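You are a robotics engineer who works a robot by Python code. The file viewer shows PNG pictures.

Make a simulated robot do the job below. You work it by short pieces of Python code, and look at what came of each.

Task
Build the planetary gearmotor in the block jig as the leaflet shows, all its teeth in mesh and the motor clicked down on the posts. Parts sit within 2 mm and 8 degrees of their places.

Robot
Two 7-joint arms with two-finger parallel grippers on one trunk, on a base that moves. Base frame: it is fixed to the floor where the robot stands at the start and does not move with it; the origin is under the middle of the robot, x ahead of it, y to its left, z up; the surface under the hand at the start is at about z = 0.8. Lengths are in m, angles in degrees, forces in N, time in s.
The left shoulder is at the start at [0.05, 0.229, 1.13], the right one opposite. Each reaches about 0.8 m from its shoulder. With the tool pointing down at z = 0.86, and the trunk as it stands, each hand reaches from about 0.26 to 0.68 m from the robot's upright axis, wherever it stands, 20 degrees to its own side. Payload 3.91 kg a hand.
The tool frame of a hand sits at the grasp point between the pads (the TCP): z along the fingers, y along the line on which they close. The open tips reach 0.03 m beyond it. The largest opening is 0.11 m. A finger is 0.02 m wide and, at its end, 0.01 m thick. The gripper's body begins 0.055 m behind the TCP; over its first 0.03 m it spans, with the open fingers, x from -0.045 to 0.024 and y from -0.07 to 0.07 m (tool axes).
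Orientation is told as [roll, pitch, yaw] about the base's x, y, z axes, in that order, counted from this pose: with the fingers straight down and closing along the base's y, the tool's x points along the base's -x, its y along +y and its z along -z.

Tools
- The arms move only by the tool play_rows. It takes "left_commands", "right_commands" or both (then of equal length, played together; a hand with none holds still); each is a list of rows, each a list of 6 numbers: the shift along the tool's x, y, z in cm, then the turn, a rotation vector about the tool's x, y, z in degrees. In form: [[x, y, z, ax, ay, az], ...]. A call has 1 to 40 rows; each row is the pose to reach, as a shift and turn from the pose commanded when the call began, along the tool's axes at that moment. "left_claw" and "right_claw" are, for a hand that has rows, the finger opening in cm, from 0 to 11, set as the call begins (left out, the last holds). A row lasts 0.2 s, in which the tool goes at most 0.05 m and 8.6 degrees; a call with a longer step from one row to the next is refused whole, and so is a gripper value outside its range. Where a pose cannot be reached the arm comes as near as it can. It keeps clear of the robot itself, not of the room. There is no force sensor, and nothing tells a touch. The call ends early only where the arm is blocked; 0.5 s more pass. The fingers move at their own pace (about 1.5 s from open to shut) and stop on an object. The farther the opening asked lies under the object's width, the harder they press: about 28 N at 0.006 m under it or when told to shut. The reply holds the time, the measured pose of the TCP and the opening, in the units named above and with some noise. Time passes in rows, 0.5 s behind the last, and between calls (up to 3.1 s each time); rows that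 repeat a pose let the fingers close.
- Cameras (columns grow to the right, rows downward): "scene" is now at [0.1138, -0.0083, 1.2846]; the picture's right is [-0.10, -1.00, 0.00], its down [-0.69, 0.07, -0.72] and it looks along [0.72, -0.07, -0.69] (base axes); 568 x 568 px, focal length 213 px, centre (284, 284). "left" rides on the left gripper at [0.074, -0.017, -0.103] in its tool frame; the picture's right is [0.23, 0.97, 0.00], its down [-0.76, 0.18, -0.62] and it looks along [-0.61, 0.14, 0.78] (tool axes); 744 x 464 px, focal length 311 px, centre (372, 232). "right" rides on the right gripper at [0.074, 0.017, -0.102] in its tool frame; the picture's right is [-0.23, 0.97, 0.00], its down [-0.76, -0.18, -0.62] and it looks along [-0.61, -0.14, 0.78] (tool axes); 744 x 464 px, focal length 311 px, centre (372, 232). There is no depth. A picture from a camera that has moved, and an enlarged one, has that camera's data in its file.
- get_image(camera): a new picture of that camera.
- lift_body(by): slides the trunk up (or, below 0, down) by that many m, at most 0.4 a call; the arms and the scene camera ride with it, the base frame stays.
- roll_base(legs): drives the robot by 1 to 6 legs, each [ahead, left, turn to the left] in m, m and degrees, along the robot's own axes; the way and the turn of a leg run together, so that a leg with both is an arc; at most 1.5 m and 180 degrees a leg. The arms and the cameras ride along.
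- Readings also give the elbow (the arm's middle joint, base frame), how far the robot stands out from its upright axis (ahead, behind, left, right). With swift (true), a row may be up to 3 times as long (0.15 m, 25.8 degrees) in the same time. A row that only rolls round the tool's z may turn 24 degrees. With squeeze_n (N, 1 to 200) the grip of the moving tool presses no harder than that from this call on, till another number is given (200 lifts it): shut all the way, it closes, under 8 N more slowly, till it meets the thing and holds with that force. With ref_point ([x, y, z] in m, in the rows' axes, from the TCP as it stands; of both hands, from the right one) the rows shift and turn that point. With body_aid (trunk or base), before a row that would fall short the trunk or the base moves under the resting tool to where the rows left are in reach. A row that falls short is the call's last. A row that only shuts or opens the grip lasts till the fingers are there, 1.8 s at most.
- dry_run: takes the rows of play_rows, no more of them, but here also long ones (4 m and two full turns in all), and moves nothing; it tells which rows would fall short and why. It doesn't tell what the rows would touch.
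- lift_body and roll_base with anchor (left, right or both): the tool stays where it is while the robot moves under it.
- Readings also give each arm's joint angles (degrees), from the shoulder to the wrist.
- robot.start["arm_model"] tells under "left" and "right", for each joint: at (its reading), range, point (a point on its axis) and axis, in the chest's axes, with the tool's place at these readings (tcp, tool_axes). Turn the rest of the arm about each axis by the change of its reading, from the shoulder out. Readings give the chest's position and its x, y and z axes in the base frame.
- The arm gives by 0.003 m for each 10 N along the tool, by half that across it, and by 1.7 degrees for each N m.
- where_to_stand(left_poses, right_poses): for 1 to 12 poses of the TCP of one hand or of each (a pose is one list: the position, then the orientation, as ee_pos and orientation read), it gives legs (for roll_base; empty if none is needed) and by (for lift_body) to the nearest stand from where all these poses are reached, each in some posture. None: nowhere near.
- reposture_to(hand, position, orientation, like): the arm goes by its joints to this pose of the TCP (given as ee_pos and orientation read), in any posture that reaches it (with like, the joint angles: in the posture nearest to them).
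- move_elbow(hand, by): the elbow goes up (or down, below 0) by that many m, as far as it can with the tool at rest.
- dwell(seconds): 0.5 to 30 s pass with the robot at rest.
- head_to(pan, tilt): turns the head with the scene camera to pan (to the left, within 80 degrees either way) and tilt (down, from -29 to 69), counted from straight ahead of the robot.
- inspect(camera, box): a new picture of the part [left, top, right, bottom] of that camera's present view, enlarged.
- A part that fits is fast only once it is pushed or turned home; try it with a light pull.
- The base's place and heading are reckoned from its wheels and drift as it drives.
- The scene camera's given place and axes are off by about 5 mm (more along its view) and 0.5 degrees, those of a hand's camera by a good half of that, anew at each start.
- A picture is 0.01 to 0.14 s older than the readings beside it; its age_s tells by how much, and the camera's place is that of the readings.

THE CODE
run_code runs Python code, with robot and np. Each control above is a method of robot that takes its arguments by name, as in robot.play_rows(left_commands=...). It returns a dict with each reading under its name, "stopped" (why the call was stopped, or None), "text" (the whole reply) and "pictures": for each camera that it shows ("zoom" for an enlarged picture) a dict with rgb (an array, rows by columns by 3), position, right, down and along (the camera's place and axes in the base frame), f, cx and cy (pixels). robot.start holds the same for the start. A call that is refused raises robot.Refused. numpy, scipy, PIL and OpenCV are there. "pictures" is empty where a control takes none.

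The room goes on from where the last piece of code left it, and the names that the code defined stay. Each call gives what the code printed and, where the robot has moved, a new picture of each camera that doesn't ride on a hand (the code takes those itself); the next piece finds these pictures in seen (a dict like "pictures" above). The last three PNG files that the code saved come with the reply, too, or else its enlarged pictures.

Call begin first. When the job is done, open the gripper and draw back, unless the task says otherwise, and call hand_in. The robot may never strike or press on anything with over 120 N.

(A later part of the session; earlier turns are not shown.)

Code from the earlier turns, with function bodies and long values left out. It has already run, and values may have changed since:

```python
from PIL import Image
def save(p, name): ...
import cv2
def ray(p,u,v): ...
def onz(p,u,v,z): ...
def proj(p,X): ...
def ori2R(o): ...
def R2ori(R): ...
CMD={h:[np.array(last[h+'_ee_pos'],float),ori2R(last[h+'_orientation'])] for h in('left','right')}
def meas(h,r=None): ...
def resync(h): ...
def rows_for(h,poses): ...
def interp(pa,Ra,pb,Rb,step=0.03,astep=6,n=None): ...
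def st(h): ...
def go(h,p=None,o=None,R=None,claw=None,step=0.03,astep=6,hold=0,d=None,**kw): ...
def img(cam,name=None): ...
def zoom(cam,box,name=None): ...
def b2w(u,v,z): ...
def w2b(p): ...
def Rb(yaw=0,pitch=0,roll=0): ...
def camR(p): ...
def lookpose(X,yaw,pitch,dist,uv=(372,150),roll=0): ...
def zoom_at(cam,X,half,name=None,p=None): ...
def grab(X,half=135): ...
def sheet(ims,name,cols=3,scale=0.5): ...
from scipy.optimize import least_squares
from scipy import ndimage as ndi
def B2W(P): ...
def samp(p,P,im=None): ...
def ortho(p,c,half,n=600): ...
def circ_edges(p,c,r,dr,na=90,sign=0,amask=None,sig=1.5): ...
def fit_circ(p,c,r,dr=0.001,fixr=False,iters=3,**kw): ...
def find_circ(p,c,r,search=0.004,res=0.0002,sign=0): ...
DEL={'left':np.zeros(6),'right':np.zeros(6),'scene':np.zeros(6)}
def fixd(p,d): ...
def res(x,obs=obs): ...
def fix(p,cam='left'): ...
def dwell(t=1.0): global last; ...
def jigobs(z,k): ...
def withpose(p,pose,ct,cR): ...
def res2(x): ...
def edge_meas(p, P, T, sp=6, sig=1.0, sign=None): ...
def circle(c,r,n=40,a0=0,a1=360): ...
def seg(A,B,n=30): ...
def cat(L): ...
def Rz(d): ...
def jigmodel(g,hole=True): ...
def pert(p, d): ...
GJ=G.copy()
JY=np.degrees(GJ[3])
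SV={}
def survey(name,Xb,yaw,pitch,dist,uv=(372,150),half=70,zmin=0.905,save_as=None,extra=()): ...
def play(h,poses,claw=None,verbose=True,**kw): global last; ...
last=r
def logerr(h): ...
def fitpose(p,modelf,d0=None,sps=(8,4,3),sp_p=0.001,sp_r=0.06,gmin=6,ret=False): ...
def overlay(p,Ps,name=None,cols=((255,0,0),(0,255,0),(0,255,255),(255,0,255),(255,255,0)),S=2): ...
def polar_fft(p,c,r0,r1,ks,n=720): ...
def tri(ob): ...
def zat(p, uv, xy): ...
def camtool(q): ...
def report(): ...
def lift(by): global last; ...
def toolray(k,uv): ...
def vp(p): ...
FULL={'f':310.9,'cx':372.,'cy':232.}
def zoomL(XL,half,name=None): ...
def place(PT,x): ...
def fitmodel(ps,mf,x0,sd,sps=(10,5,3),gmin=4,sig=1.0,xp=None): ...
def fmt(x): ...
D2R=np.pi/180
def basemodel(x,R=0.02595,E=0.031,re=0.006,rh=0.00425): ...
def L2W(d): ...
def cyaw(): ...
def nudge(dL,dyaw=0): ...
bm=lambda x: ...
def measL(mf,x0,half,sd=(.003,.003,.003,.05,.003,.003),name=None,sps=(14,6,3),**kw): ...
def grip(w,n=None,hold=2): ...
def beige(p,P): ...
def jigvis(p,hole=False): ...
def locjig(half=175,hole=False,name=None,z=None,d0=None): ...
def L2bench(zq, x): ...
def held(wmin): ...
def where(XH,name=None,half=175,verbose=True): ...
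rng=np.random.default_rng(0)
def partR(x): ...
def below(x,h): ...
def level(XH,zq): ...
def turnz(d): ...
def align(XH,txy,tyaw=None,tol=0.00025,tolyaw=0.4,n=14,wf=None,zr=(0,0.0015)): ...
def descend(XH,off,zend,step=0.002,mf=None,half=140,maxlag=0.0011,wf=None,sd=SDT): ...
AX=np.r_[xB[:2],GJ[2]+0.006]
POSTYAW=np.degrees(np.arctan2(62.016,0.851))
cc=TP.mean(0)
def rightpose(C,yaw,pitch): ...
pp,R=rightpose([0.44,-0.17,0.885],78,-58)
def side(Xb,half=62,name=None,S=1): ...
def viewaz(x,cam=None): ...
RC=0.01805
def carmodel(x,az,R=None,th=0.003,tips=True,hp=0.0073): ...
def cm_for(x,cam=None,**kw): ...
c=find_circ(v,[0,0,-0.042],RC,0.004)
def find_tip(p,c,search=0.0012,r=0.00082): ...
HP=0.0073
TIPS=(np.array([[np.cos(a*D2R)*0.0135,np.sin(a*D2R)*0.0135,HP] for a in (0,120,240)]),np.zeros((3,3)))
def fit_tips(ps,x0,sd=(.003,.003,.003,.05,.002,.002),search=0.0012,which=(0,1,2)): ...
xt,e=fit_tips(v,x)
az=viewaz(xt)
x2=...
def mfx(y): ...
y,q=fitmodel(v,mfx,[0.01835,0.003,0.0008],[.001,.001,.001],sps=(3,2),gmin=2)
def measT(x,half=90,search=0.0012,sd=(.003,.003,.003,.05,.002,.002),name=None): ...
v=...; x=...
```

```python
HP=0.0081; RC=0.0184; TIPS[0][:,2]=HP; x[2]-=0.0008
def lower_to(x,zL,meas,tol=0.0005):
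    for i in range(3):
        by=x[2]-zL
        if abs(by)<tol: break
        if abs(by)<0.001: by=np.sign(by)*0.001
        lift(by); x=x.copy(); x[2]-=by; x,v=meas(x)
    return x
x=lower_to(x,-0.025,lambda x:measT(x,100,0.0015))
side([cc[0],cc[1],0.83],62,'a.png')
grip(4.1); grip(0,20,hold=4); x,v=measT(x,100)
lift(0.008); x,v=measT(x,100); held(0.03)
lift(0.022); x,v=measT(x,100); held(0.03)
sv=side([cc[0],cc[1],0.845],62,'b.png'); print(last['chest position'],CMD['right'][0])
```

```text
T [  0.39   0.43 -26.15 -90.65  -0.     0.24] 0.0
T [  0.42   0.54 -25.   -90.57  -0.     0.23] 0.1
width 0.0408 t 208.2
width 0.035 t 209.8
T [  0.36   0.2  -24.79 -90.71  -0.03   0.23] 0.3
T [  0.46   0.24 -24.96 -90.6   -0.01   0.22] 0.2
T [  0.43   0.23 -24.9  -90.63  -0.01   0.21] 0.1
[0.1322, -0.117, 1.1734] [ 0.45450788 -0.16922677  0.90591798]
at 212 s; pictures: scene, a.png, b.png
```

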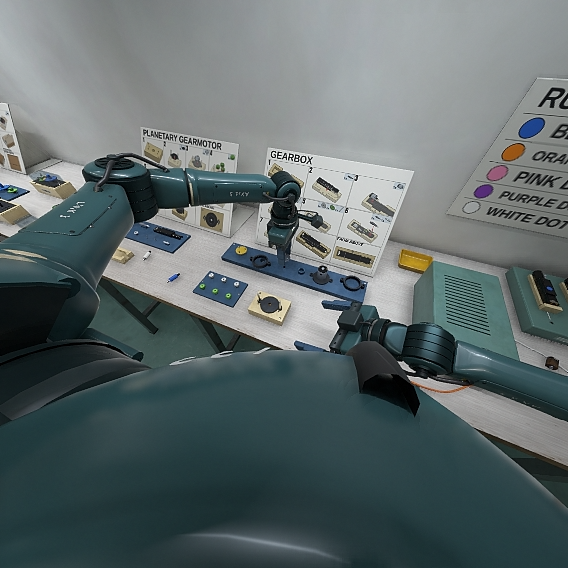

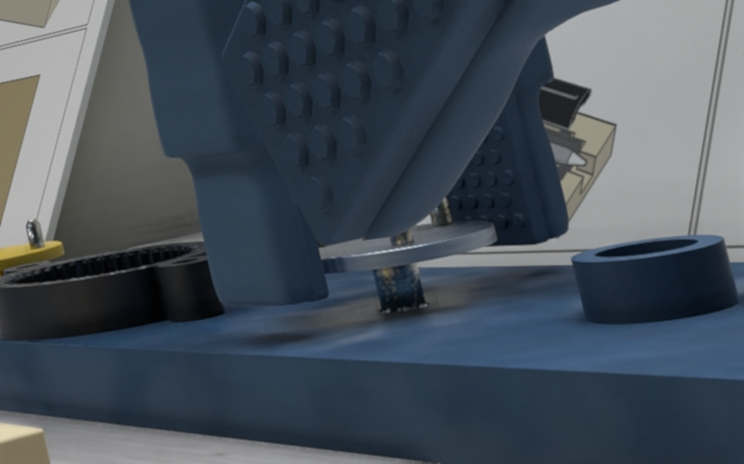

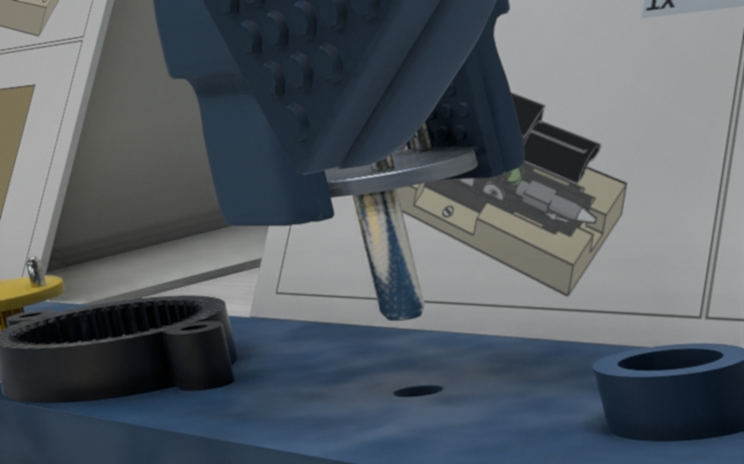

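```python
XH=x.copy()
def carry(p,R=None,wmin=0.01,step=0.01):
    go('left',p=p,R=R,step=step,astep=4,verbose=False); held(wmin)
lift(-0.0)if False else None
carry(b2w(cc[0],cc[1],0.897)); carry(b2w(0.61,AX[1],0.897)); XH,v=measT(XH,100)
carry(b2w(AX[0],AX[1],0.897)); carry(b2w(AX[0],AX[1],0.891))
go('right',p=pp,verbose=False)
XH,v=measT(XH,100)
pb,yw,zq=where(below(XH,0.029),'a.png')
sv=side(AX+[0,0,0.005],80,'b.png',S=2)
```

```text
T [ -0.05   0.04 -23.94 -90.89   0.01   0.15] 0.7
T [ -0.15  -0.   -23.81 -91.02   0.06   0.13] 0.5
part-jig mm [0.03 1.11 9.82] yaw -0.9 tilt [0.1  0.06] (92, 109)
at 218 s; pictures: scene, a.png, b.png
```

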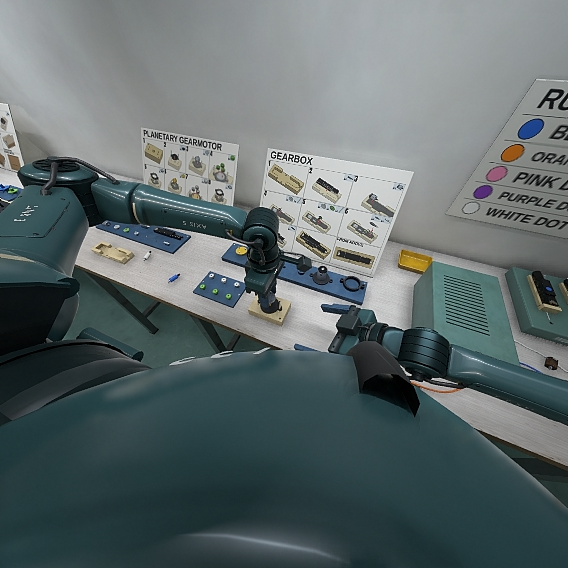

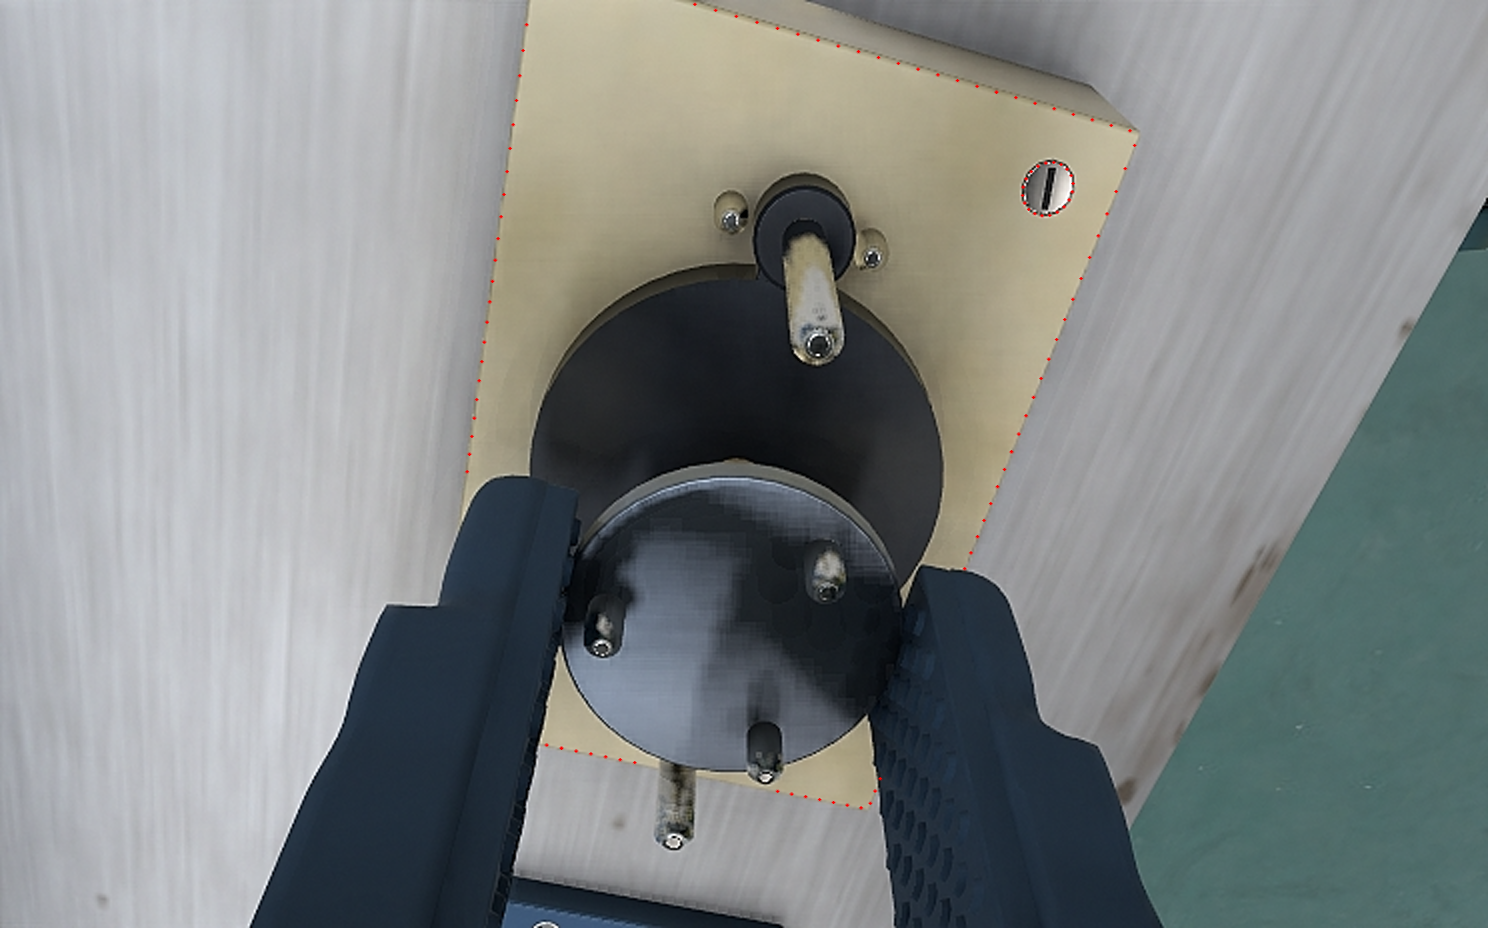

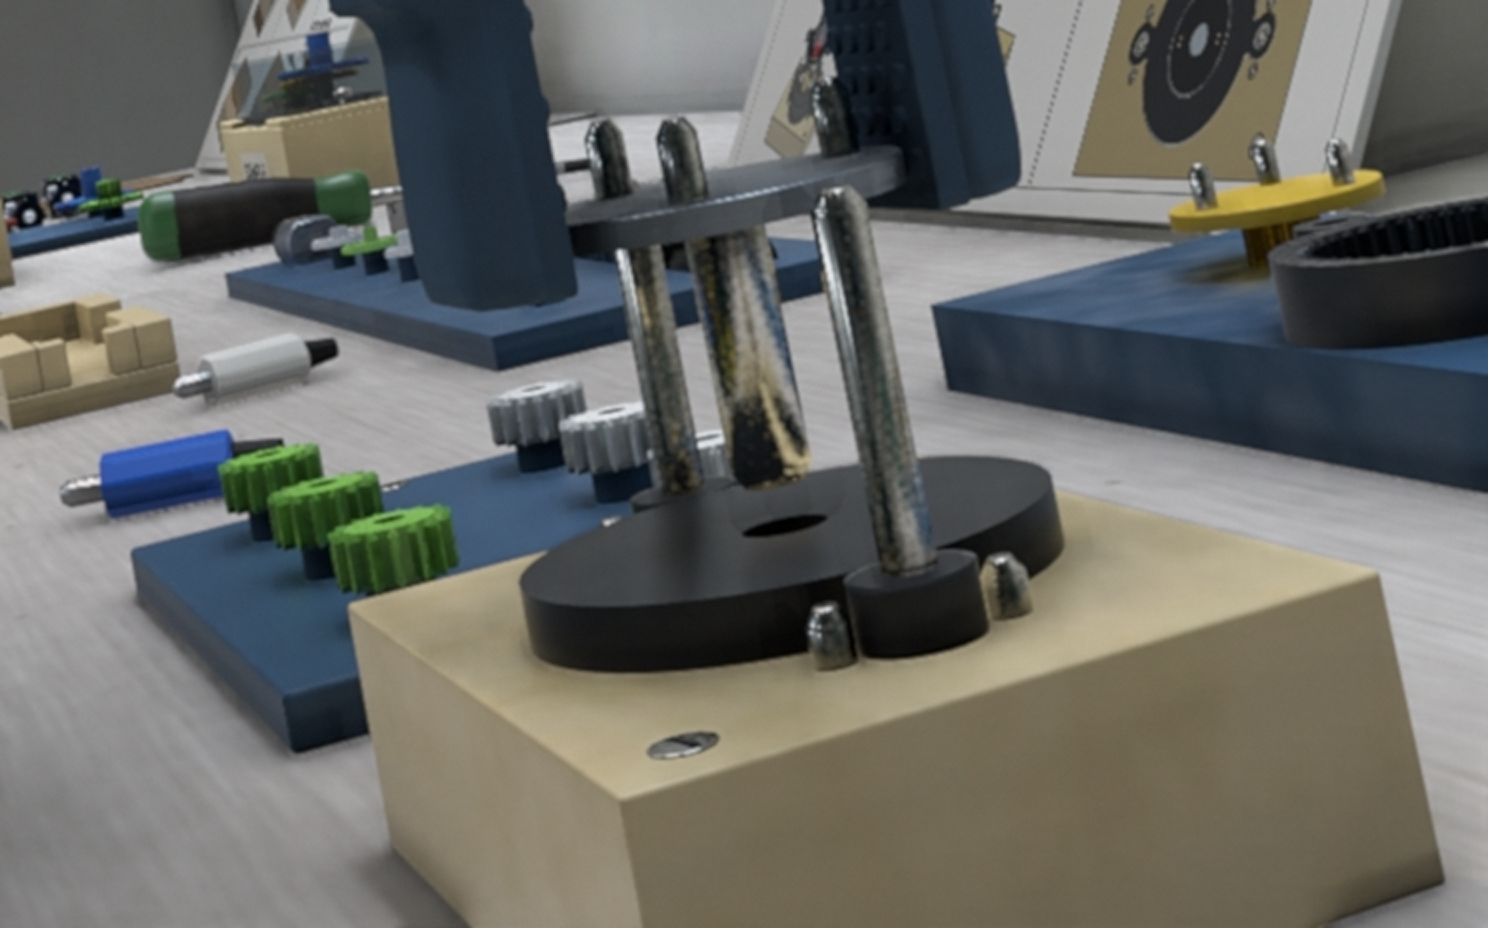

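```python
def J2B(x,y,z): return GJ[:3]+Rz(JY)@np.array([x,y,z])
W_,L_=GJ[4],GJ[5]; HJ=0.0262
uf=lambda X,Y:(744-X/2,464-Y/2)
pts=[(J2B(-W_,L_,0),uf(350,606)),(J2B(-W_,-L_,0),uf(622,798)),(J2B(W_,-L_,0),uf(1378,573)),(J2B(W_,-L_,-HJ),uf(1443,880)),(J2B(-W_,L_,-HJ),uf(389,847)),(GJ[:3]+[-0.00046,-0.0311,0.0389],uf(835,188))]
POSTS=[GJ[:3]+[-0.00046,-0.0311,0.006],GJ[:3]+[0.00039,0.0309,0.006]]
s=least_squares(lambda d:np.r_[np.concatenate([proj(fixd(sv,d),B2W(P))-uv for P,uv in pts]),d[:3]/0.004,d[3:]/0.006],np.zeros(6),x_scale=1e-3)
print(s.x[:3]*1000,np.degrees(s.x[3:]),s.fun.round(1)); DEL['right']=s.x.copy()
def cylsil(c,r,z0,z1,cam,n=12):
    o=w2b(cam['position']); d=np.array(c[:2])-o[:2]; d/=np.linalg.norm(d); nn=np.array([-d[1],d[0]])*r
    return cat([seg(np.r_[c[:2]+nn,z0],np.r_[c[:2]+nn,z1],n),seg(np.r_[c[:2]-nn,z0],np.r_[c[:2]-nn,z1],n)])
def sidemodel(cam,zp=0.004):
    L=[seg(J2B(-W_,L_,0),J2B(-W_,-L_,0)),seg(J2B(-W_,-L_,0),J2B(W_,-L_,0)),seg(J2B(W_,-L_,0),J2B(W_,-0.005,0),15),seg(J2B(-W_,L_,0),J2B(-0.02,L_,0),10),
       seg(J2B(-W_,L_,0),J2B(-W_,L_,-HJ),20),seg(J2B(-W_,-L_,0),J2B(-W_,-L_,-HJ),20),seg(J2B(W_,-L_,0),J2B(W_,-L_,-HJ),20),
       circle(np.r_[AX[:2],GJ[2]],0.02595,25,170,240),circle(np.r_[AX[:2],GJ[2]],0.02595,8,300,335),cylsil(POSTS[0],0.0025,AX[2]+zp,AX[2]+0.029,cam)]
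    P,T=cat(L); return B2W(P),B2W(T)
def locside(Xb=None,half=80,zp=0.004,z=None):
    z=z or side(AX+[0,0,0.005] if Xb is None else Xb,half)
    d,q=fitpose(z,sidemodel(z,zp),sps=(10,5,3),sp_p=0.001,sp_r=0.08,gmin=3); return pert(z,d),d,q
def flipsave(im,name): Image.fromarray(np.ascontiguousarray(im[::-1,::-1])).save(name)
sq,d,q=locside(z=fixd(sv,s.x)); print(d[:3]*1000,np.degrees(d[3:]),q)
XH2,v=measL(cm_for(XH,tips=False),XH,100,sps=(4,2),sd=(.002,.002,.002,.001,.005,.005),name='b.png')
Ps=[sidemodel(sq)[0]]
for X in (XH,XH2):
    pb,yw,tl=L2bench(zq,X); print(((pb-AX)*1000).round(2),tl)
    Ps.append(B2W(cat([circle(pb,RC,60),circle(pb-[0,0,0.003],RC,30,160,340),cylsil(pb,0.004,pb[2]-0.028,pb[2]-0.005,sq)])[0]))
Ps.append(B2W(circle(AX,0.00425,20)[0]))
flipsave(overlay(sq,Ps),'a.png')
```

```text
[3.40815628 0.79941534 4.35476649] [ 0.22416031 -0.11523618  0.05376301] [ 1.4  1.5 -1.   1.   1.3  2.4 -0.6 -2.9 -1.7 -0.9  0.7 -1.   0.9  0.2  1.1  0.7 -0.3  0.2]
[1.00696545 1.06718484 0.10089576] [-0.06930987  0.01966069  0.09711295] (132, 202)
L [ -0.25  -0.05 -23.35 -91.02  -0.08  -0.03] (65, 80)
[ 0.11  1.25 32.82] [0.09706911 0.05986953]
[ 0.17  1.15 33.29] [-0.038927   -0.10144947]
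at 218 s; pictures: b.png, a.png
```

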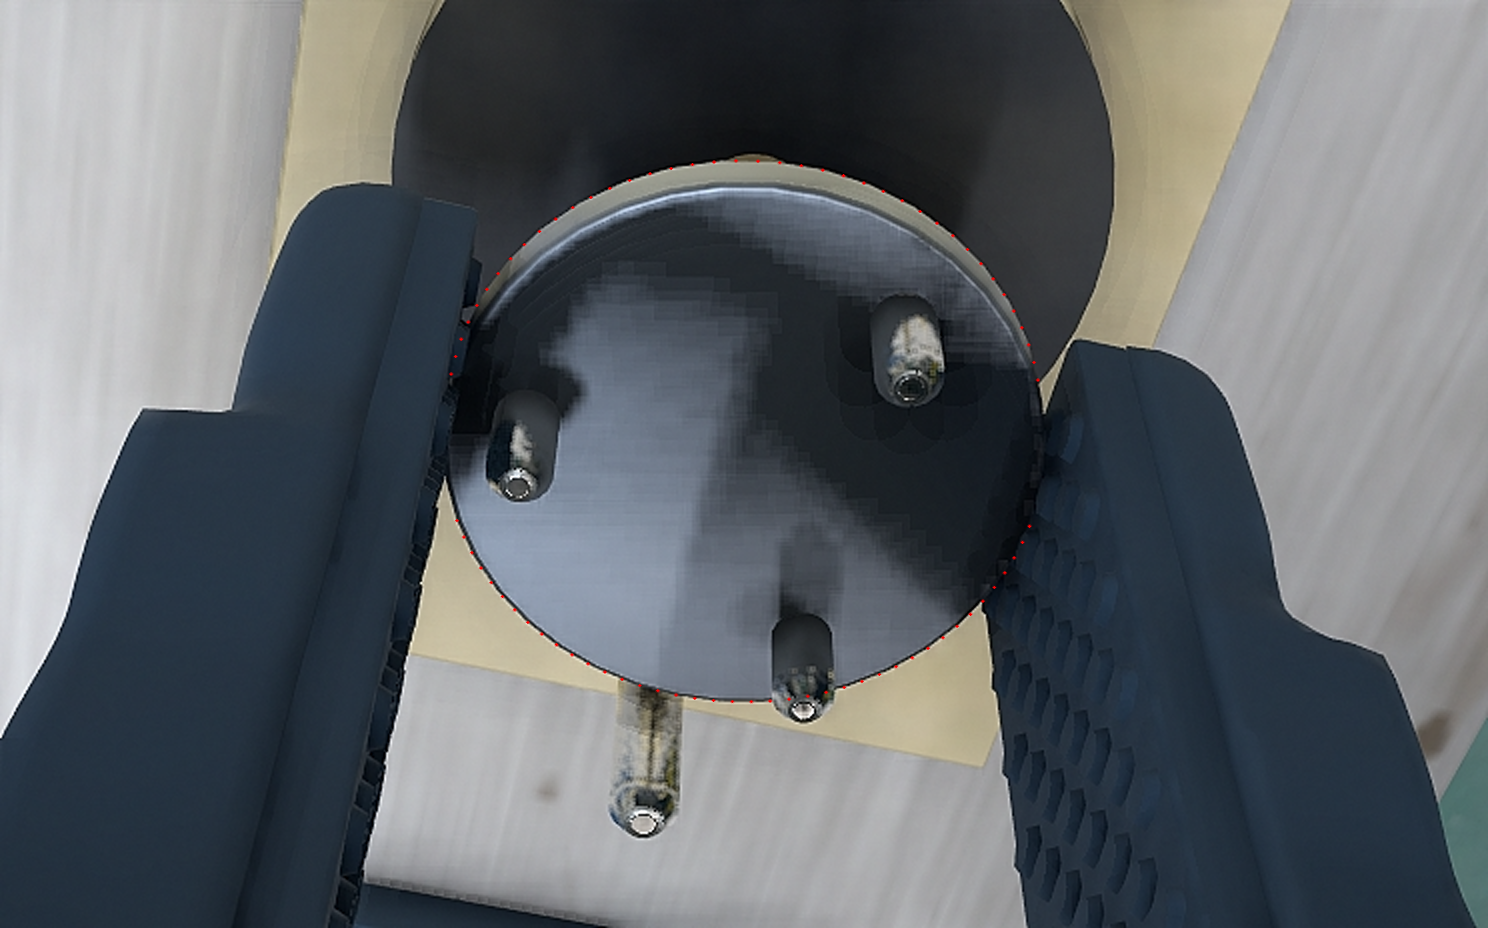

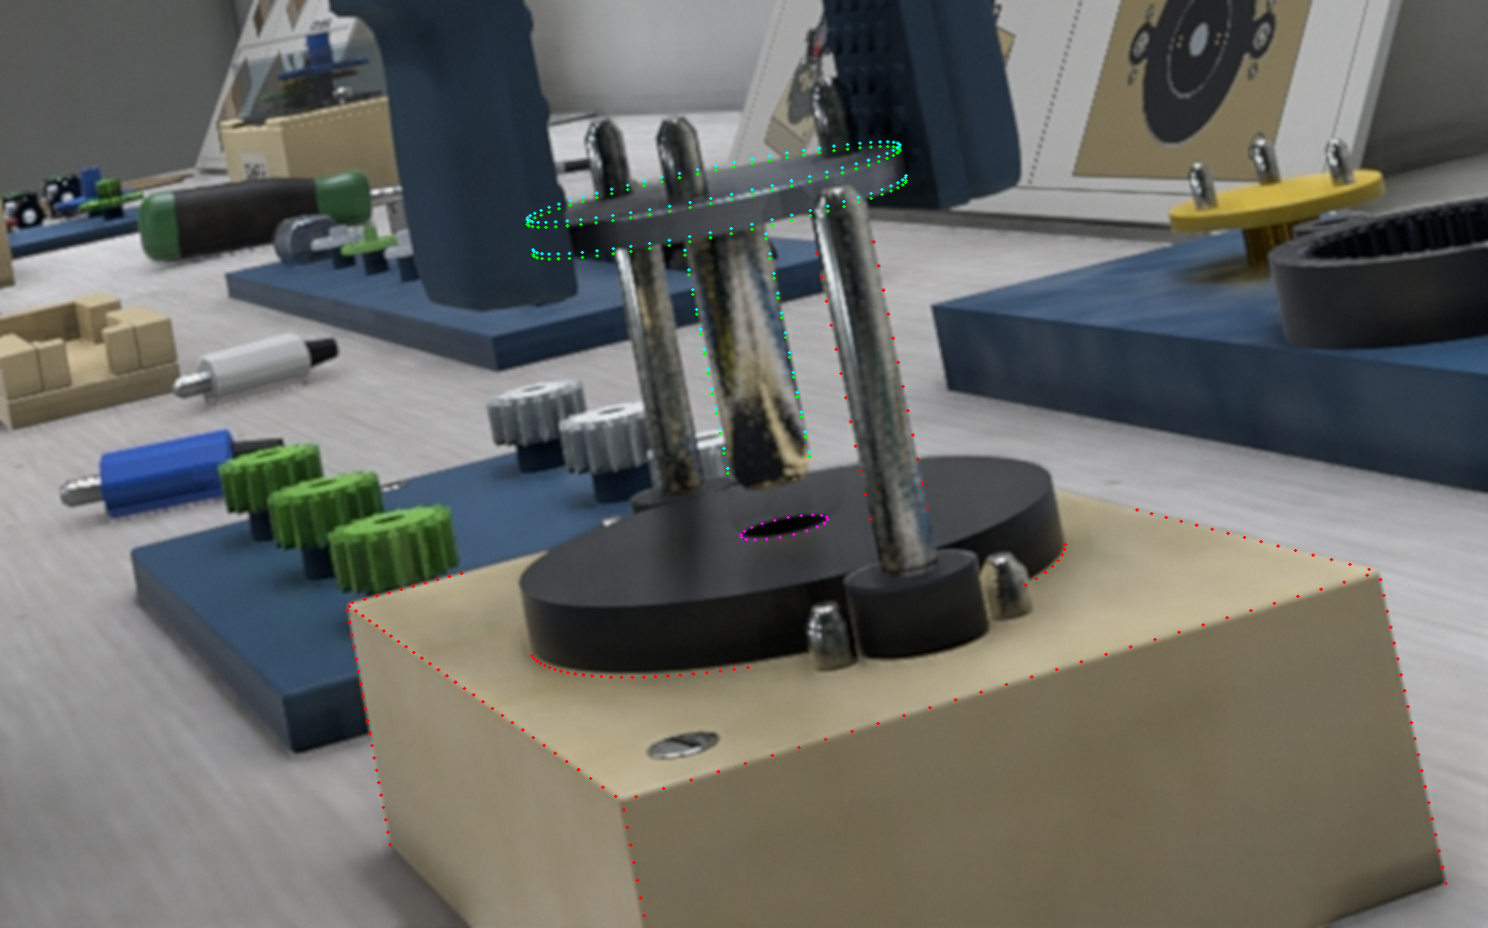

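```python
DEL['right'][:3]+=camR(sq).T@d[:3]*0.5
def descend(XH,off,zend,step=0.002,meas=None,maxlag=0.0011,wf=None):
    wf=wf or where
    pb,yw,zq=wf(below(XH,off)); lag=0
    for i in range(25):
        if pb[2]<=zend+0.0004: break
        by=-max(0.001,min(step,pb[2]-zend)); z0=pb[2]
        lift(by)
        if meas is not None: XH,v=meas(XH)
        pb,yw,zq=wf(below(XH,off)); lag=max(0,lag+(pb[2]-z0-by))
        if lag>maxlag: print('held up, lag mm',round(lag*1000,2)); break
    return XH,pb,yw,zq
lift(-0.001)
pb,yw,zq=align(below(XH,0.029),AX,JY,tolyaw=0.6,zr=(-0.0005,0.001))
XH,pb,yw,zq=descend(XH,0.029,AX[2]-0.004,meas=lambda x:measT(x,100))
side(AX+[0,0,0.005],80,'a.png');
```

```text
part-jig mm [0.17 1.27 9.02] yaw -0.89 tilt [0.1  0.03] (88, 106)
part-jig mm [-0.29 -0.04  8.87] yaw -0.94 tilt [0.13 0.13] (93, 114)
part-jig mm [-0.49 -0.15  9.82] yaw -0.94 tilt [0.07 0.05] (92, 113)
part-jig mm [-0.56 -0.12 10.04] yaw -0.94 tilt [0.05 0.06] (93, 111)
part-jig mm [-0.39  0.04  9.14] yaw -0.92 tilt [0.16 0.19] (96, 113)
part-jig mm [0.34 0.2  9.64] yaw -0.96 tilt [0.15 0.05] (89, 109)
part-jig mm [0.57 0.48 8.88] yaw -0.92 tilt [0.1  0.12] (92, 112)
part-jig mm [0.52 0.29 9.41] yaw -0.93 tilt [0.11 0.1 ] (86, 106)
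part-jig mm [0.56 0.44 8.57] yaw -0.99 tilt [0.1  0.13] (96, 114)
part-jig mm [-0.34 -0.02  9.21] yaw -0.96 tilt [0.08 0.1 ] (96, 116)
part-jig mm [ 0.05 -0.82  9.33] yaw -0.91 tilt [0.16 0.01] (91, 114)
part-jig mm [ 0.11 -0.87  8.2 ] yaw -0.99 tilt [0.19 0.05] (98, 115)
part-jig mm [ 0.13 -0.93  8.82] yaw -0.43 tilt [0.2  0.11] (93, 114)
part-jig mm [-0.12  0.04  7.92] yaw -0.44 tilt [0.15 0.03] (91, 114)
part-jig mm [-0.12  0.04  7.92] yaw -0.44 tilt [0.15 0.03] (91, 114)
T [  0.     0.03 -23.82 -90.53  -0.01   0.11] 0.7
part-jig mm [-0.22  0.18  6.29] yaw 0.02 tilt [0.08 0.05] (89, 113)
T [  0.02   0.02 -23.85 -90.51  -0.05   0.09] 0.6
part-jig mm [-0.26  0.28  4.24] yaw 0.08 tilt [ 0.02 -0.01] (90, 113)
T [  0.04   0.03 -23.86 -90.56  -0.1    0.06] 0.7
part-jig mm [-0.06  0.22  2.07] yaw 0.1 tilt [ 0.   -0.01] (86, 111)
at 227 s; pictures: scene, a.png
```

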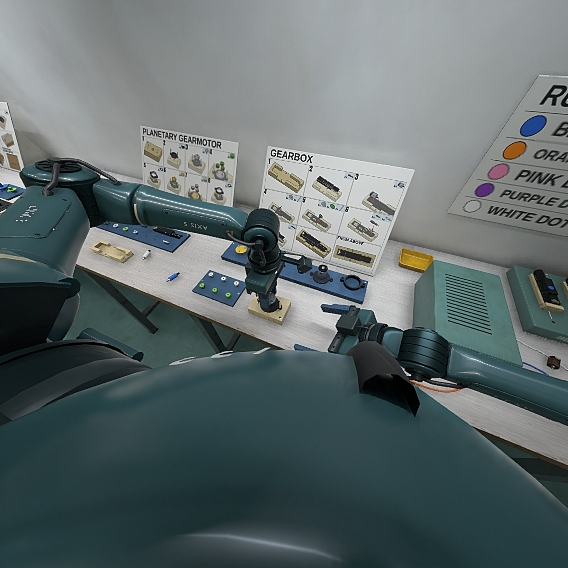

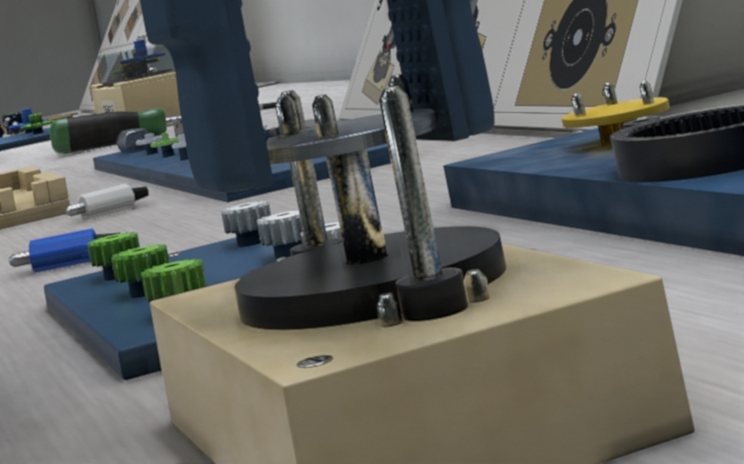

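```python
XH,pb,yw,zq=descend(XH,0.029,AX[2]-0.0220,step=0.004,meas=lambda x:measT(x,100))
side(AX+[0,0,0.005],80,'a.png')
grip(4.2,hold=4)
lift(0.025)
sq,d,q=locside(); flipsave(overlay(sq,[B2W(cat([circle(AX+[0,0,0.003],RC,60),circle(AX,RC,30,160,340)])[0])]),'b.png')
```

```text
part-jig mm [-0.06  0.22  2.05] yaw 0.1 tilt [ 0.   -0.01] (86, 111)
T [  0.06   0.02 -23.89 -90.54  -0.15   0.04] 0.6
part-jig mm [-0.02  0.25 -2.03] yaw 0.06 tilt [-0.09  0.01] (87, 107)
T [  0.02   0.02 -23.83 -90.57  -0.2    0.03] 0.7
part-jig mm [ 0.09  0.15 -5.86] yaw 0.05 tilt [-0.07  0.04] (83, 102)
T [  0.12   0.03 -24.1  -90.91  -0.2   -0.  ] 0.3
part-jig mm [ 0.2   0.25 -9.76] yaw -0.36 tilt [-0.1  -0.06] (84, 103)
T [  0.14   0.05 -24.17 -90.93  -0.2   -0.02] 0.2
part-jig mm [  0.33   0.44 -14.31] yaw -0.33 tilt [-0.11 -0.09] (81, 98)
T [  0.18   0.06 -24.24 -90.88  -0.2   -0.05] 0.3
part-jig mm [  0.29   0.38 -15.61] yaw -0.32 tilt [-0.18 -0.08] (76, 99)
width 0.0426 t 231.6
at 233 s; pictures: scene, a.png, b.png
```

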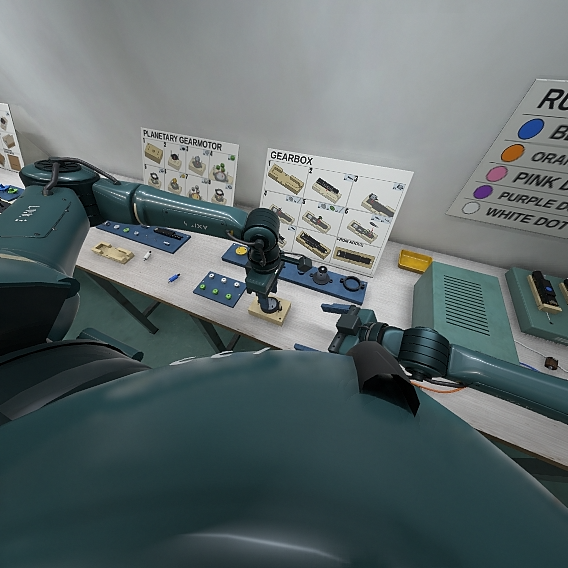

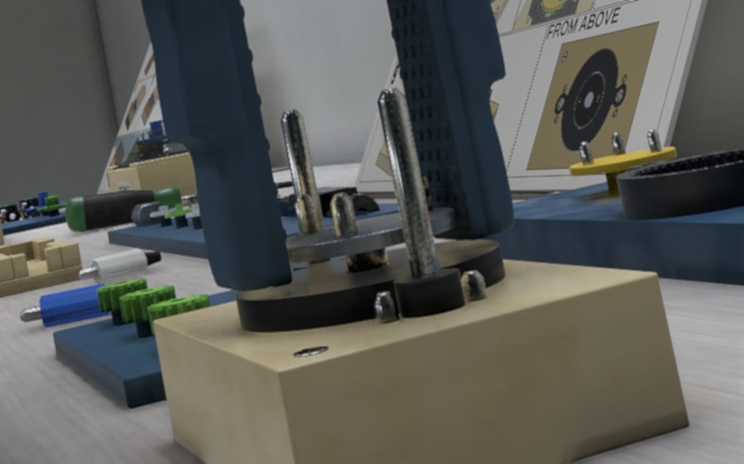

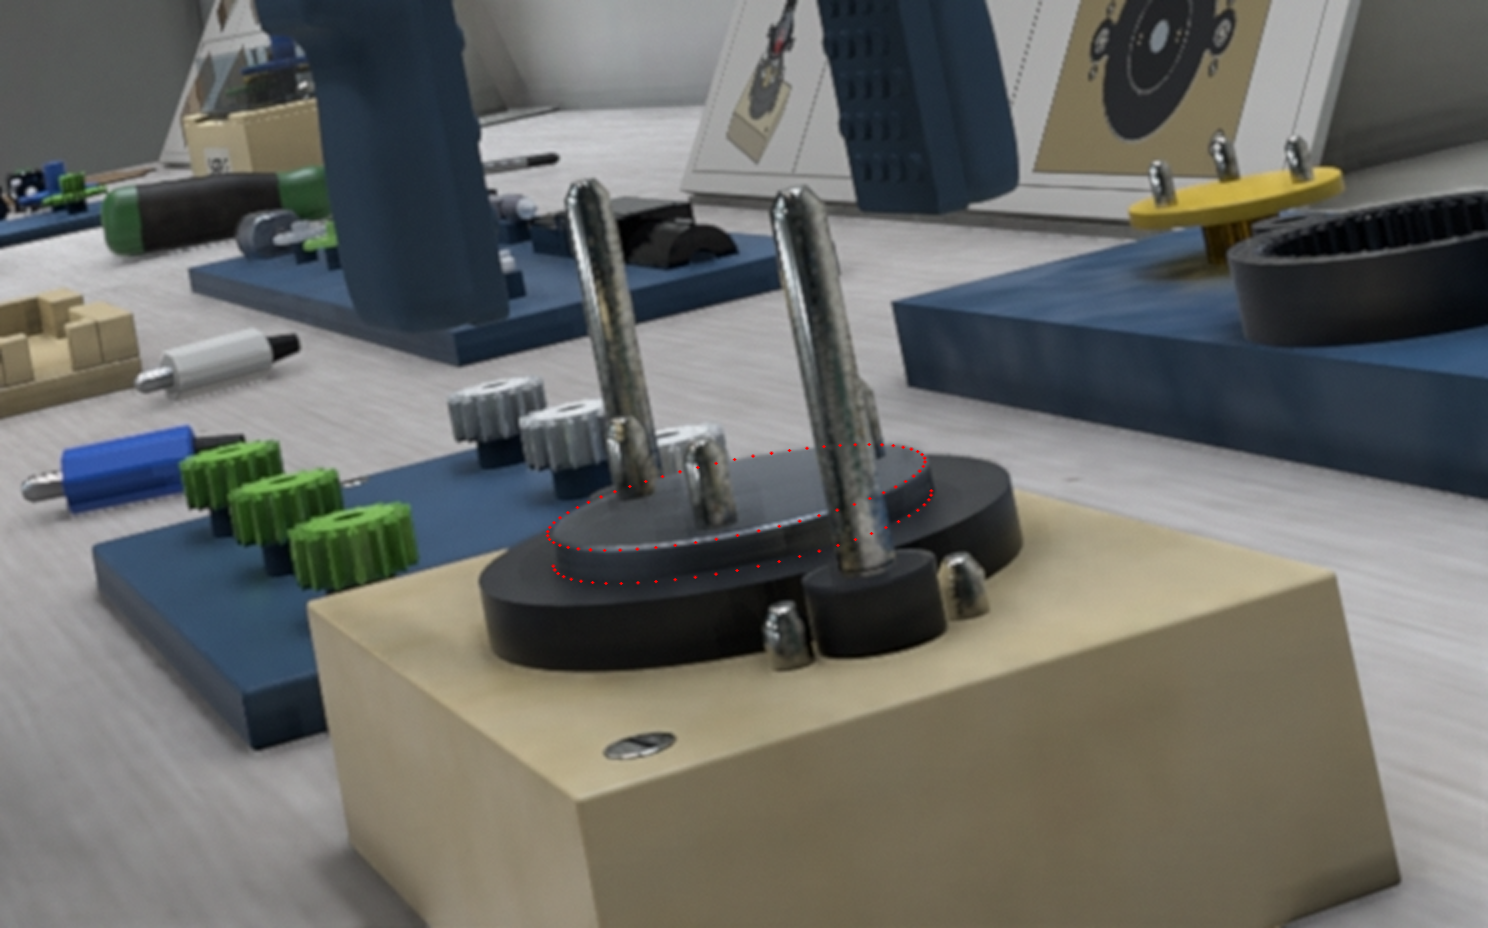

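```python
go('left',p=b2w(AX[0],AX[1]+0.005,0.90),R=Rb(90),claw=7,verbose=False)
def jigzoom(Xb,half,name=None):
    # a jig-located wide view and a close view from the same pose
    zq,d,q=locjig(165); z=pert(fix(zoom_at('left',B2W(Xb),half)),d)
    return zq,z,q
zq1,z1,q=jigzoom(AX+[0,0,0.008],75); print(q)
go('left',p=b2w(AX[0]-0.005,AX[1],0.90),R=Rb(0),verbose=False)
zq2,z2,q=jigzoom(AX+[0,0,0.008],75); print(q)
x0=np.r_[AX+[0,0,0.003],0,0,0]
for ps in ([z1],[z2],[z1,z2]):
    xc,e=fit_tips(ps,x0,sd=(.001,.001,.0003,.05,.004,.004)); print(fmt(xc-np.r_[AX,0,0,0]),e)
XC1=xc.copy()
sheet([overlay(z,[place(TIPS,xc)[0]],S=1) for z in (z1,z2)],'a.png',cols=2,scale=1)
# rings
def ringmodel(x,az=None,R=0.02595,E=0.031,re=0.0058,rh=0.00285,full=False):
    L=[circle((E,0,0),rh,24),circle((-E,0,0),rh,24),circle((E,0,0),re,16,-110,110),circle((-E,0,0),re,16,70,290),circle((0,0,0),R,40,18,162),circle((0,0,0),R,40,198,342)]
    return place(cat(L),x)
RX={}
for n,(ea,eb) in (('ring1',((140,227),(623,329))),('ring2',((116,201),(623,322)))):
    z=SV[n][0][1]
    zz=least_squares(lambda h:np.linalg.norm(onz(z,*ea,h[0])-onz(z,*eb,h[0]))*1000-62,[0.828],x_scale=1e-3).x[0]
    A,B_=w2b(onz(z,*ea,zz)),w2b(onz(z,*eb,zz)); x=np.r_[(A+B_)/2,np.arctan2(B_[1]-A[1],B_[0]-A[0]),0,0]
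    x,q=fitmodel(z,lambda y:ringmodel(y[:6],None,y[6],0.031,y[7],y[8]),np.r_[x,.02595,.0058,.00285],[.002,.002,.002,.02,.002,.002,.001,.001,.001],sps=(4,3,2),gmin=2); print(n,fmt(x),q); RX[n]=x
    F=polar_fft(z,x[:3],0.0222,0.0235,range(36,50),n=1440); k=max(F,key=lambda k:abs(F[k])); print(k,{k:round(abs(f),2) for k,f in F.items() if abs(f)>0.15})
def draw_ortho(p,c,half,n,lines):
    O=ortho(p,c,half,n).astype(np.float32); O=np.ascontiguousarray((255*(O/255)**0.6).astype('uint8'))
    for A,B_,col in lines:
        f=lambda P:(int(round((n/2-(P[1]-c[1])*n/2/half-0.5)*8)),int(round((n/2-(P[0]-c[0])*n/2/half-0.5)*8)))
        cv2.line(O,f(A),f(B_),col,1,cv2.LINE_AA,3)
    return O
def spokes(c,ph,N,r0,r1,col=(255,0,0)):
    return [(c[:2]+r0*np.array([np.cos(a),np.sin(a)]),c[:2]+r1*np.array([np.cos(a),np.sin(a)]),col) for a in ph+np.arange(N)*2*np.pi/N]
sheet([draw_ortho(SV[n][0][1],RX[n][:3],0.028,760,spokes(RX[n],RX[n][3],42,0.0235,0.027)) for n in RX],'b.png',cols=2,scale=1)
```

```text
(132, 164)
(143, 159)
[ 0.39  0.2   2.77 -0.42 -0.05  0.01] 0.3
[ 0.47  0.17  2.88 -0.45 -0.03  0.09] 0.3
[ 0.41  0.14  2.95 -0.43 -0.08  0.09] 0.6
ring1 [680.31 200.33 828.13  90.94   0.01   0.    26.     5.78   2.86] (147, 160)
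43 {36: np.float64(0.15), 39: np.float64(0.17), 41: np.float64(0.26), 42: np.float64(0.36), 43: np.float64(0.46), 44: np.float64(0.16), 48: np.float64(0.15)}
ring2 [701.04 -94.06 827.89  89.36  -0.02  -0.    26.     5.78   2.86] (154, 160)
43 {37: np.float64(0.16), 38: np.float64(0.19), 40: np.float64(0.2), 41: np.float64(0.23), 42: np.float64(0.48), 43: np.float64(0.74)}
at 237 s; pictures: scene, a.png, b.png
```

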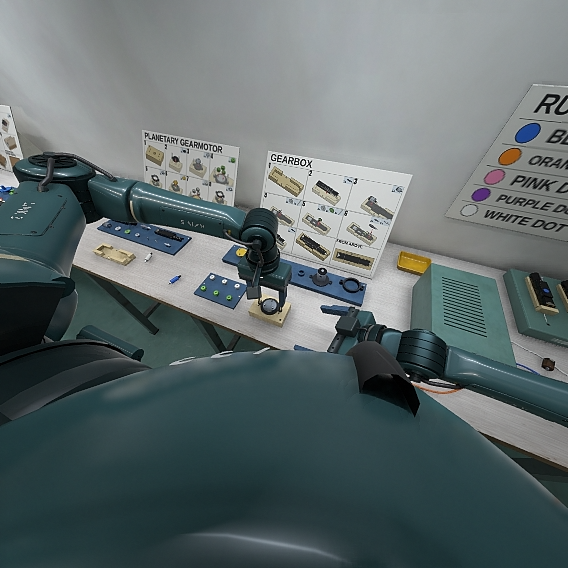

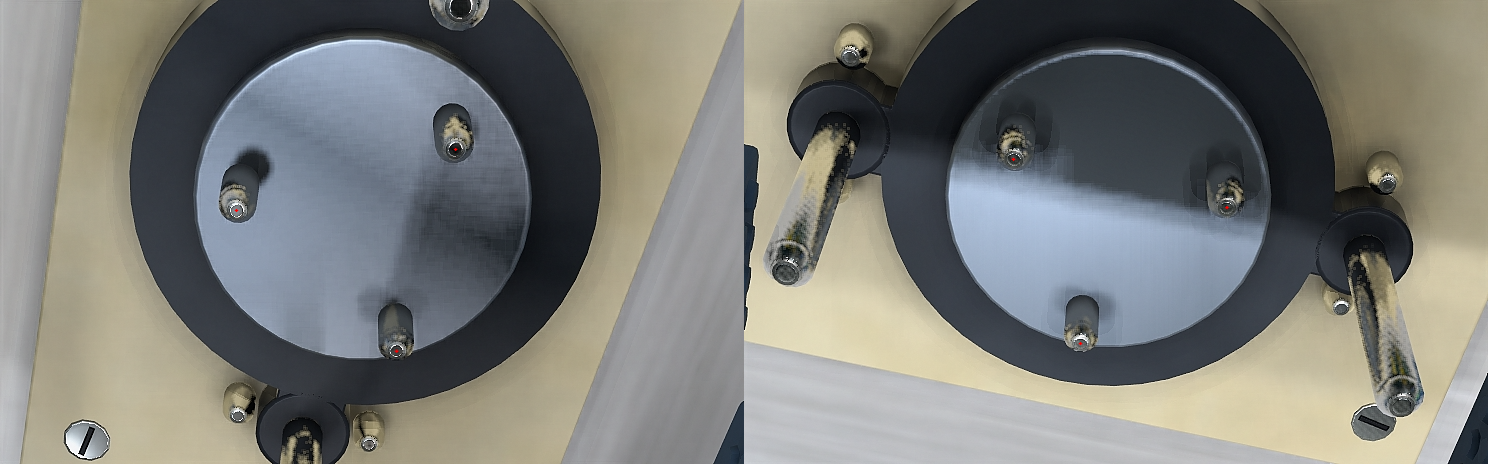

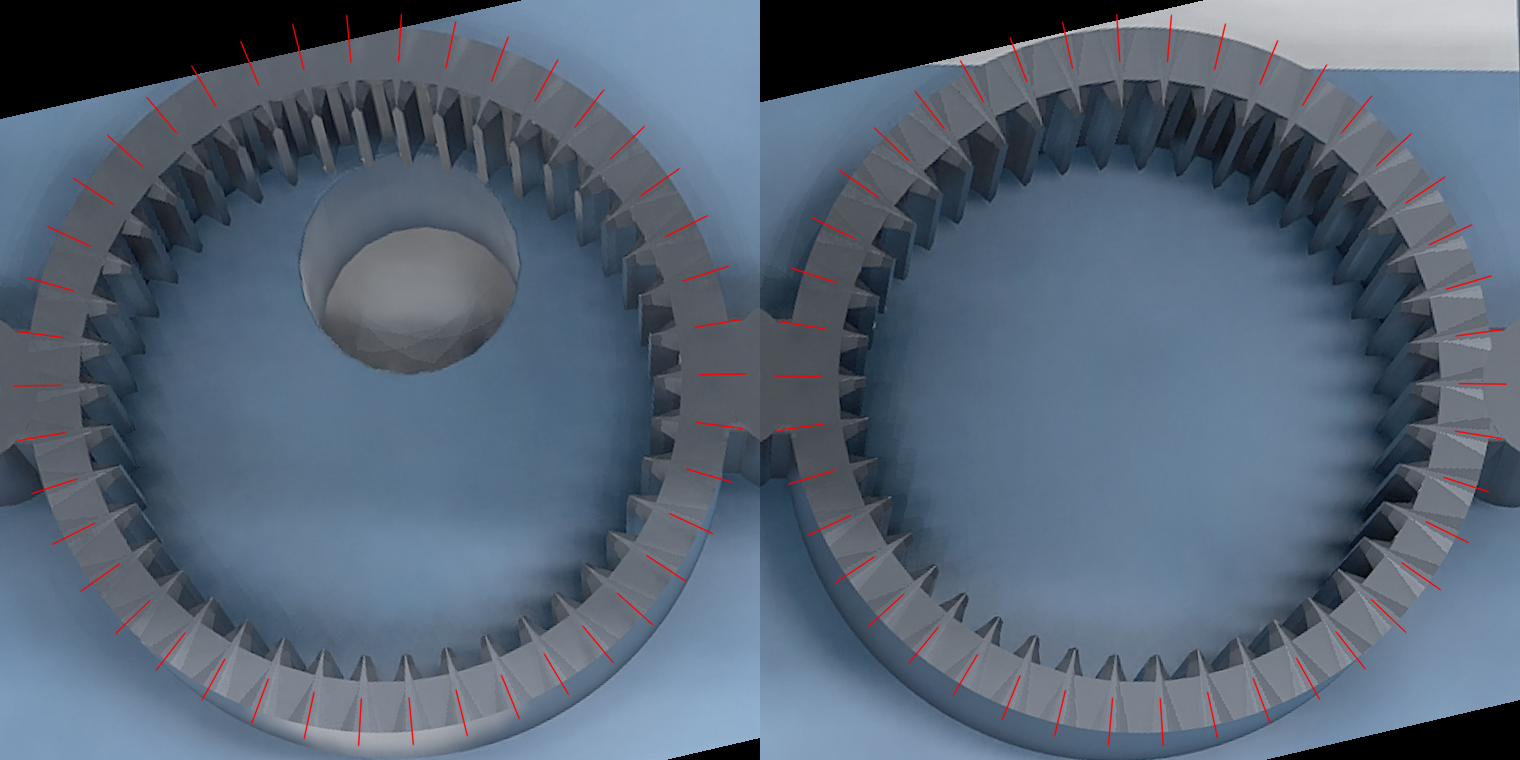

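```python
def rectdist(P,c,yaw,xo,y0,y1,hw=0.0105):
    q=(np.array(P[:2])-c[:2])@Rz(yaw)[:2,:2]-[xo,0]
    return np.hypot(max(abs(q[0])-hw,0),max(y0-abs(q[1]),abs(q[1])-y1,0))
def pinpos(xc,k): return w2b(place(TIPS,xc)[0])[k]
def clearance(xc,k,placed,yaw,xo,thick=0.015):
    c=pinpos(xc,k); d=[rectdist(P,c,yaw,xo,0.008,0.0102+thick)-0.0025 for P in POSTS]
    for j in range(3):
        if j!=k: d.append(rectdist(pinpos(xc,j),c,yaw,xo,0.008,0.0102+0.0115)-(0.0085 if j in placed else 0.002))
    return min(d)
for k,placed,yr in ((1,[],range(60,150,3)),(2,[1],range(30,120,3)),(0,[1,2],range(-30,30,3))):
    best=sorted([(round(clearance(XC1,k,placed,yw_,xo)*1000,1),yw_,round(xo*1000,1)) for yw_ in yr for xo in np.arange(-0.004,0.0041,0.001)],reverse=True)[:6]; print(k,best)
GP=[np.array([0.5251,0.2266,0.8203]),np.array([0.5254,0.2714,0.8203]),np.array([0.5261,0.3166,0.8203])]; GPH=[-4.4,6.3,-6.3]
WP=[np.array([0.5701,0.2250,0.8203]),np.array([0.5707,0.2702,0.8203]),np.array([0.5713,0.3154,0.8203])]; WPH=[-4.6,6.4,-6.2]
def wantphase(xc,k,ringyaw=POSTYAW):
    th=np.degrees(xc[3])+120*k; p_=360/42; g=ringyaw+p_/2; g=g+np.round((th-g)/p_)*p_
    return (th+2.8*(g-th)+12)%24-12
print([wantphase(XC1,k) for k in range(3)])
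```

```text
1 [(np.float64(4.0), 117, np.float64(-3.0)), (np.float64(4.0), 108, np.float64(-1.0)), (np.float64(3.8), 114, np.float64(-2.0)), (np.float64(3.8), 111, np.float64(-2.0)), (np.float64(3.7), 120, np.float64(-4.0)), (np.float64(3.7), 105, np.float64(0.0))]
2 [(np.float64(3.8), 78, np.float64(-1.0)), (np.float64(3.8), 75, np.float64(0.0)), (np.float64(3.3), 81, np.float64(-2.0)), (np.float64(3.3), 75, np.float64(-1.0)), (np.float64(3.3), 72, np.float64(0.0)), (np.float64(3.1), 87, np.float64(-3.0))]
0 [(np.float64(5.2), 0, np.float64(4.0)), (np.float64(4.7), -3, np.float64(4.0)), (np.float64(4.5), 3, np.float64(4.0)), (np.float64(4.2), 0, np.float64(3.0)), (np.float64(4.0), -6, np.float64(4.0)), (np.float64(3.8), 6, np.float64(4.0))]
[np.float64(-1.4244985915063353), np.float64(-1.4244985915063921), np.float64(-1.4244985915063637)]
at 237 s; pictures: none, as the robot has not moved
```

```python
PRH,PRR,PH=0.00223,0.00615,0.007
def planetmodel(x,rh=None,rr=None):
    rh=rh or PRH; rr=rr or PRR
    return place(cat([circle((0,0,0),rh,36),circle((0,0,0),rr,60)]),x)
def pphase(p,c,N=15,r0=0.0068,r1=0.0079,dz=-0.0006,mask=None,n=720):
    a=np.arange(n)*2*np.pi/n; rs=np.linspace(r0,r1,6)
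    P=np.zeros((n,6,3)); P[...,0]=c[0]+np.cos(a)[:,None]*rs; P[...,1]=c[1]+np.sin(a)[:,None]*rs; P[...,2]=c[2]+dz
    I=np.nan_to_num(samp(p,P)).mean(1)[:,1]; I=I-ndi.uniform_filter1d(I,n//N,mode='wrap')
    w=np.ones(n) if mask is None else mask(np.degrees(a)).astype(float)
    F=np.sum(w*I*np.exp(1j*N*a))/w.sum(); return np.angle(F)/N,abs(F)
def measP(x,half=62,name=None,find=False,sd=(.002,.002,.002,1e-5,.002,.002),v=None,sps=(8,4,2),vb=True):
    v=v or vp(zoomL(x[:3],half)); x=np.array(x,float)
    if find: x[:3]=find_circ(v,x[:3],PRH,0.0035,0.0001)
    x,q=fitmodel(v,planetmodel,x,sd,sps=sps); ph,amp=pphase(v,x); x[3]=ph
    if vb: print('P',fmt(x),q,round(amp,1))
    if name:
        Image.fromarray(np.hstack([cv2.resize(overlay(v,[planetmodel(x)[0]]),(1122,700)),draw_ortho(v,x[:3],0.012,700,spokes(x,x[3],15,0.0085,0.011))])).save(name)
    return x,v
def pickyaw(ph_tray,want,pyaw,near):
    y=ph_tray-want+pyaw; return y+24*np.round((near-y)/24)
WANT=wantphase(XC1,0)
py=pickyaw(GPH[0],WANT,105,90); print(py)
go('left',p=b2w(AX[0],AX[1],0.91),verbose=False)
go('left',p=b2w(*GP[0][:2],0.90),R=Rb(py),claw=2.8,verbose=False)
go('left',p=b2w(*GP[0][:2],0.858),hold=1)
x,v=measP(np.r_[0,0,-0.0377,0,0,0],find=True,name='a.png')
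y,q=fitmodel(v,lambda y:planetmodel(np.r_[y[:2],x[2:]],y[2],y[3]),np.r_[x[:2],PRH,PRR],[.001]*4,sps=(4,2)); print(y*1000,q)
sv=side(GP[0],62,'b.png')
```

```text
78.02449859150633
left t 241.6 pos [0.5653 0.0889 0.8541] ori [-0.2, 0.2, 63.7] w 0.0274 err mm [ 0.3  0.  -3.9] deg [-0.27 -0.09  0.08]
P [ -2.95   1.23 -32.11 -10.55   0.01  -0.02] (93, 96) 14.4
[-2.94477017  1.22747326  2.21206578  6.16168296] (93, 96)
at 242 s; pictures: scene, a.png, b.png
```

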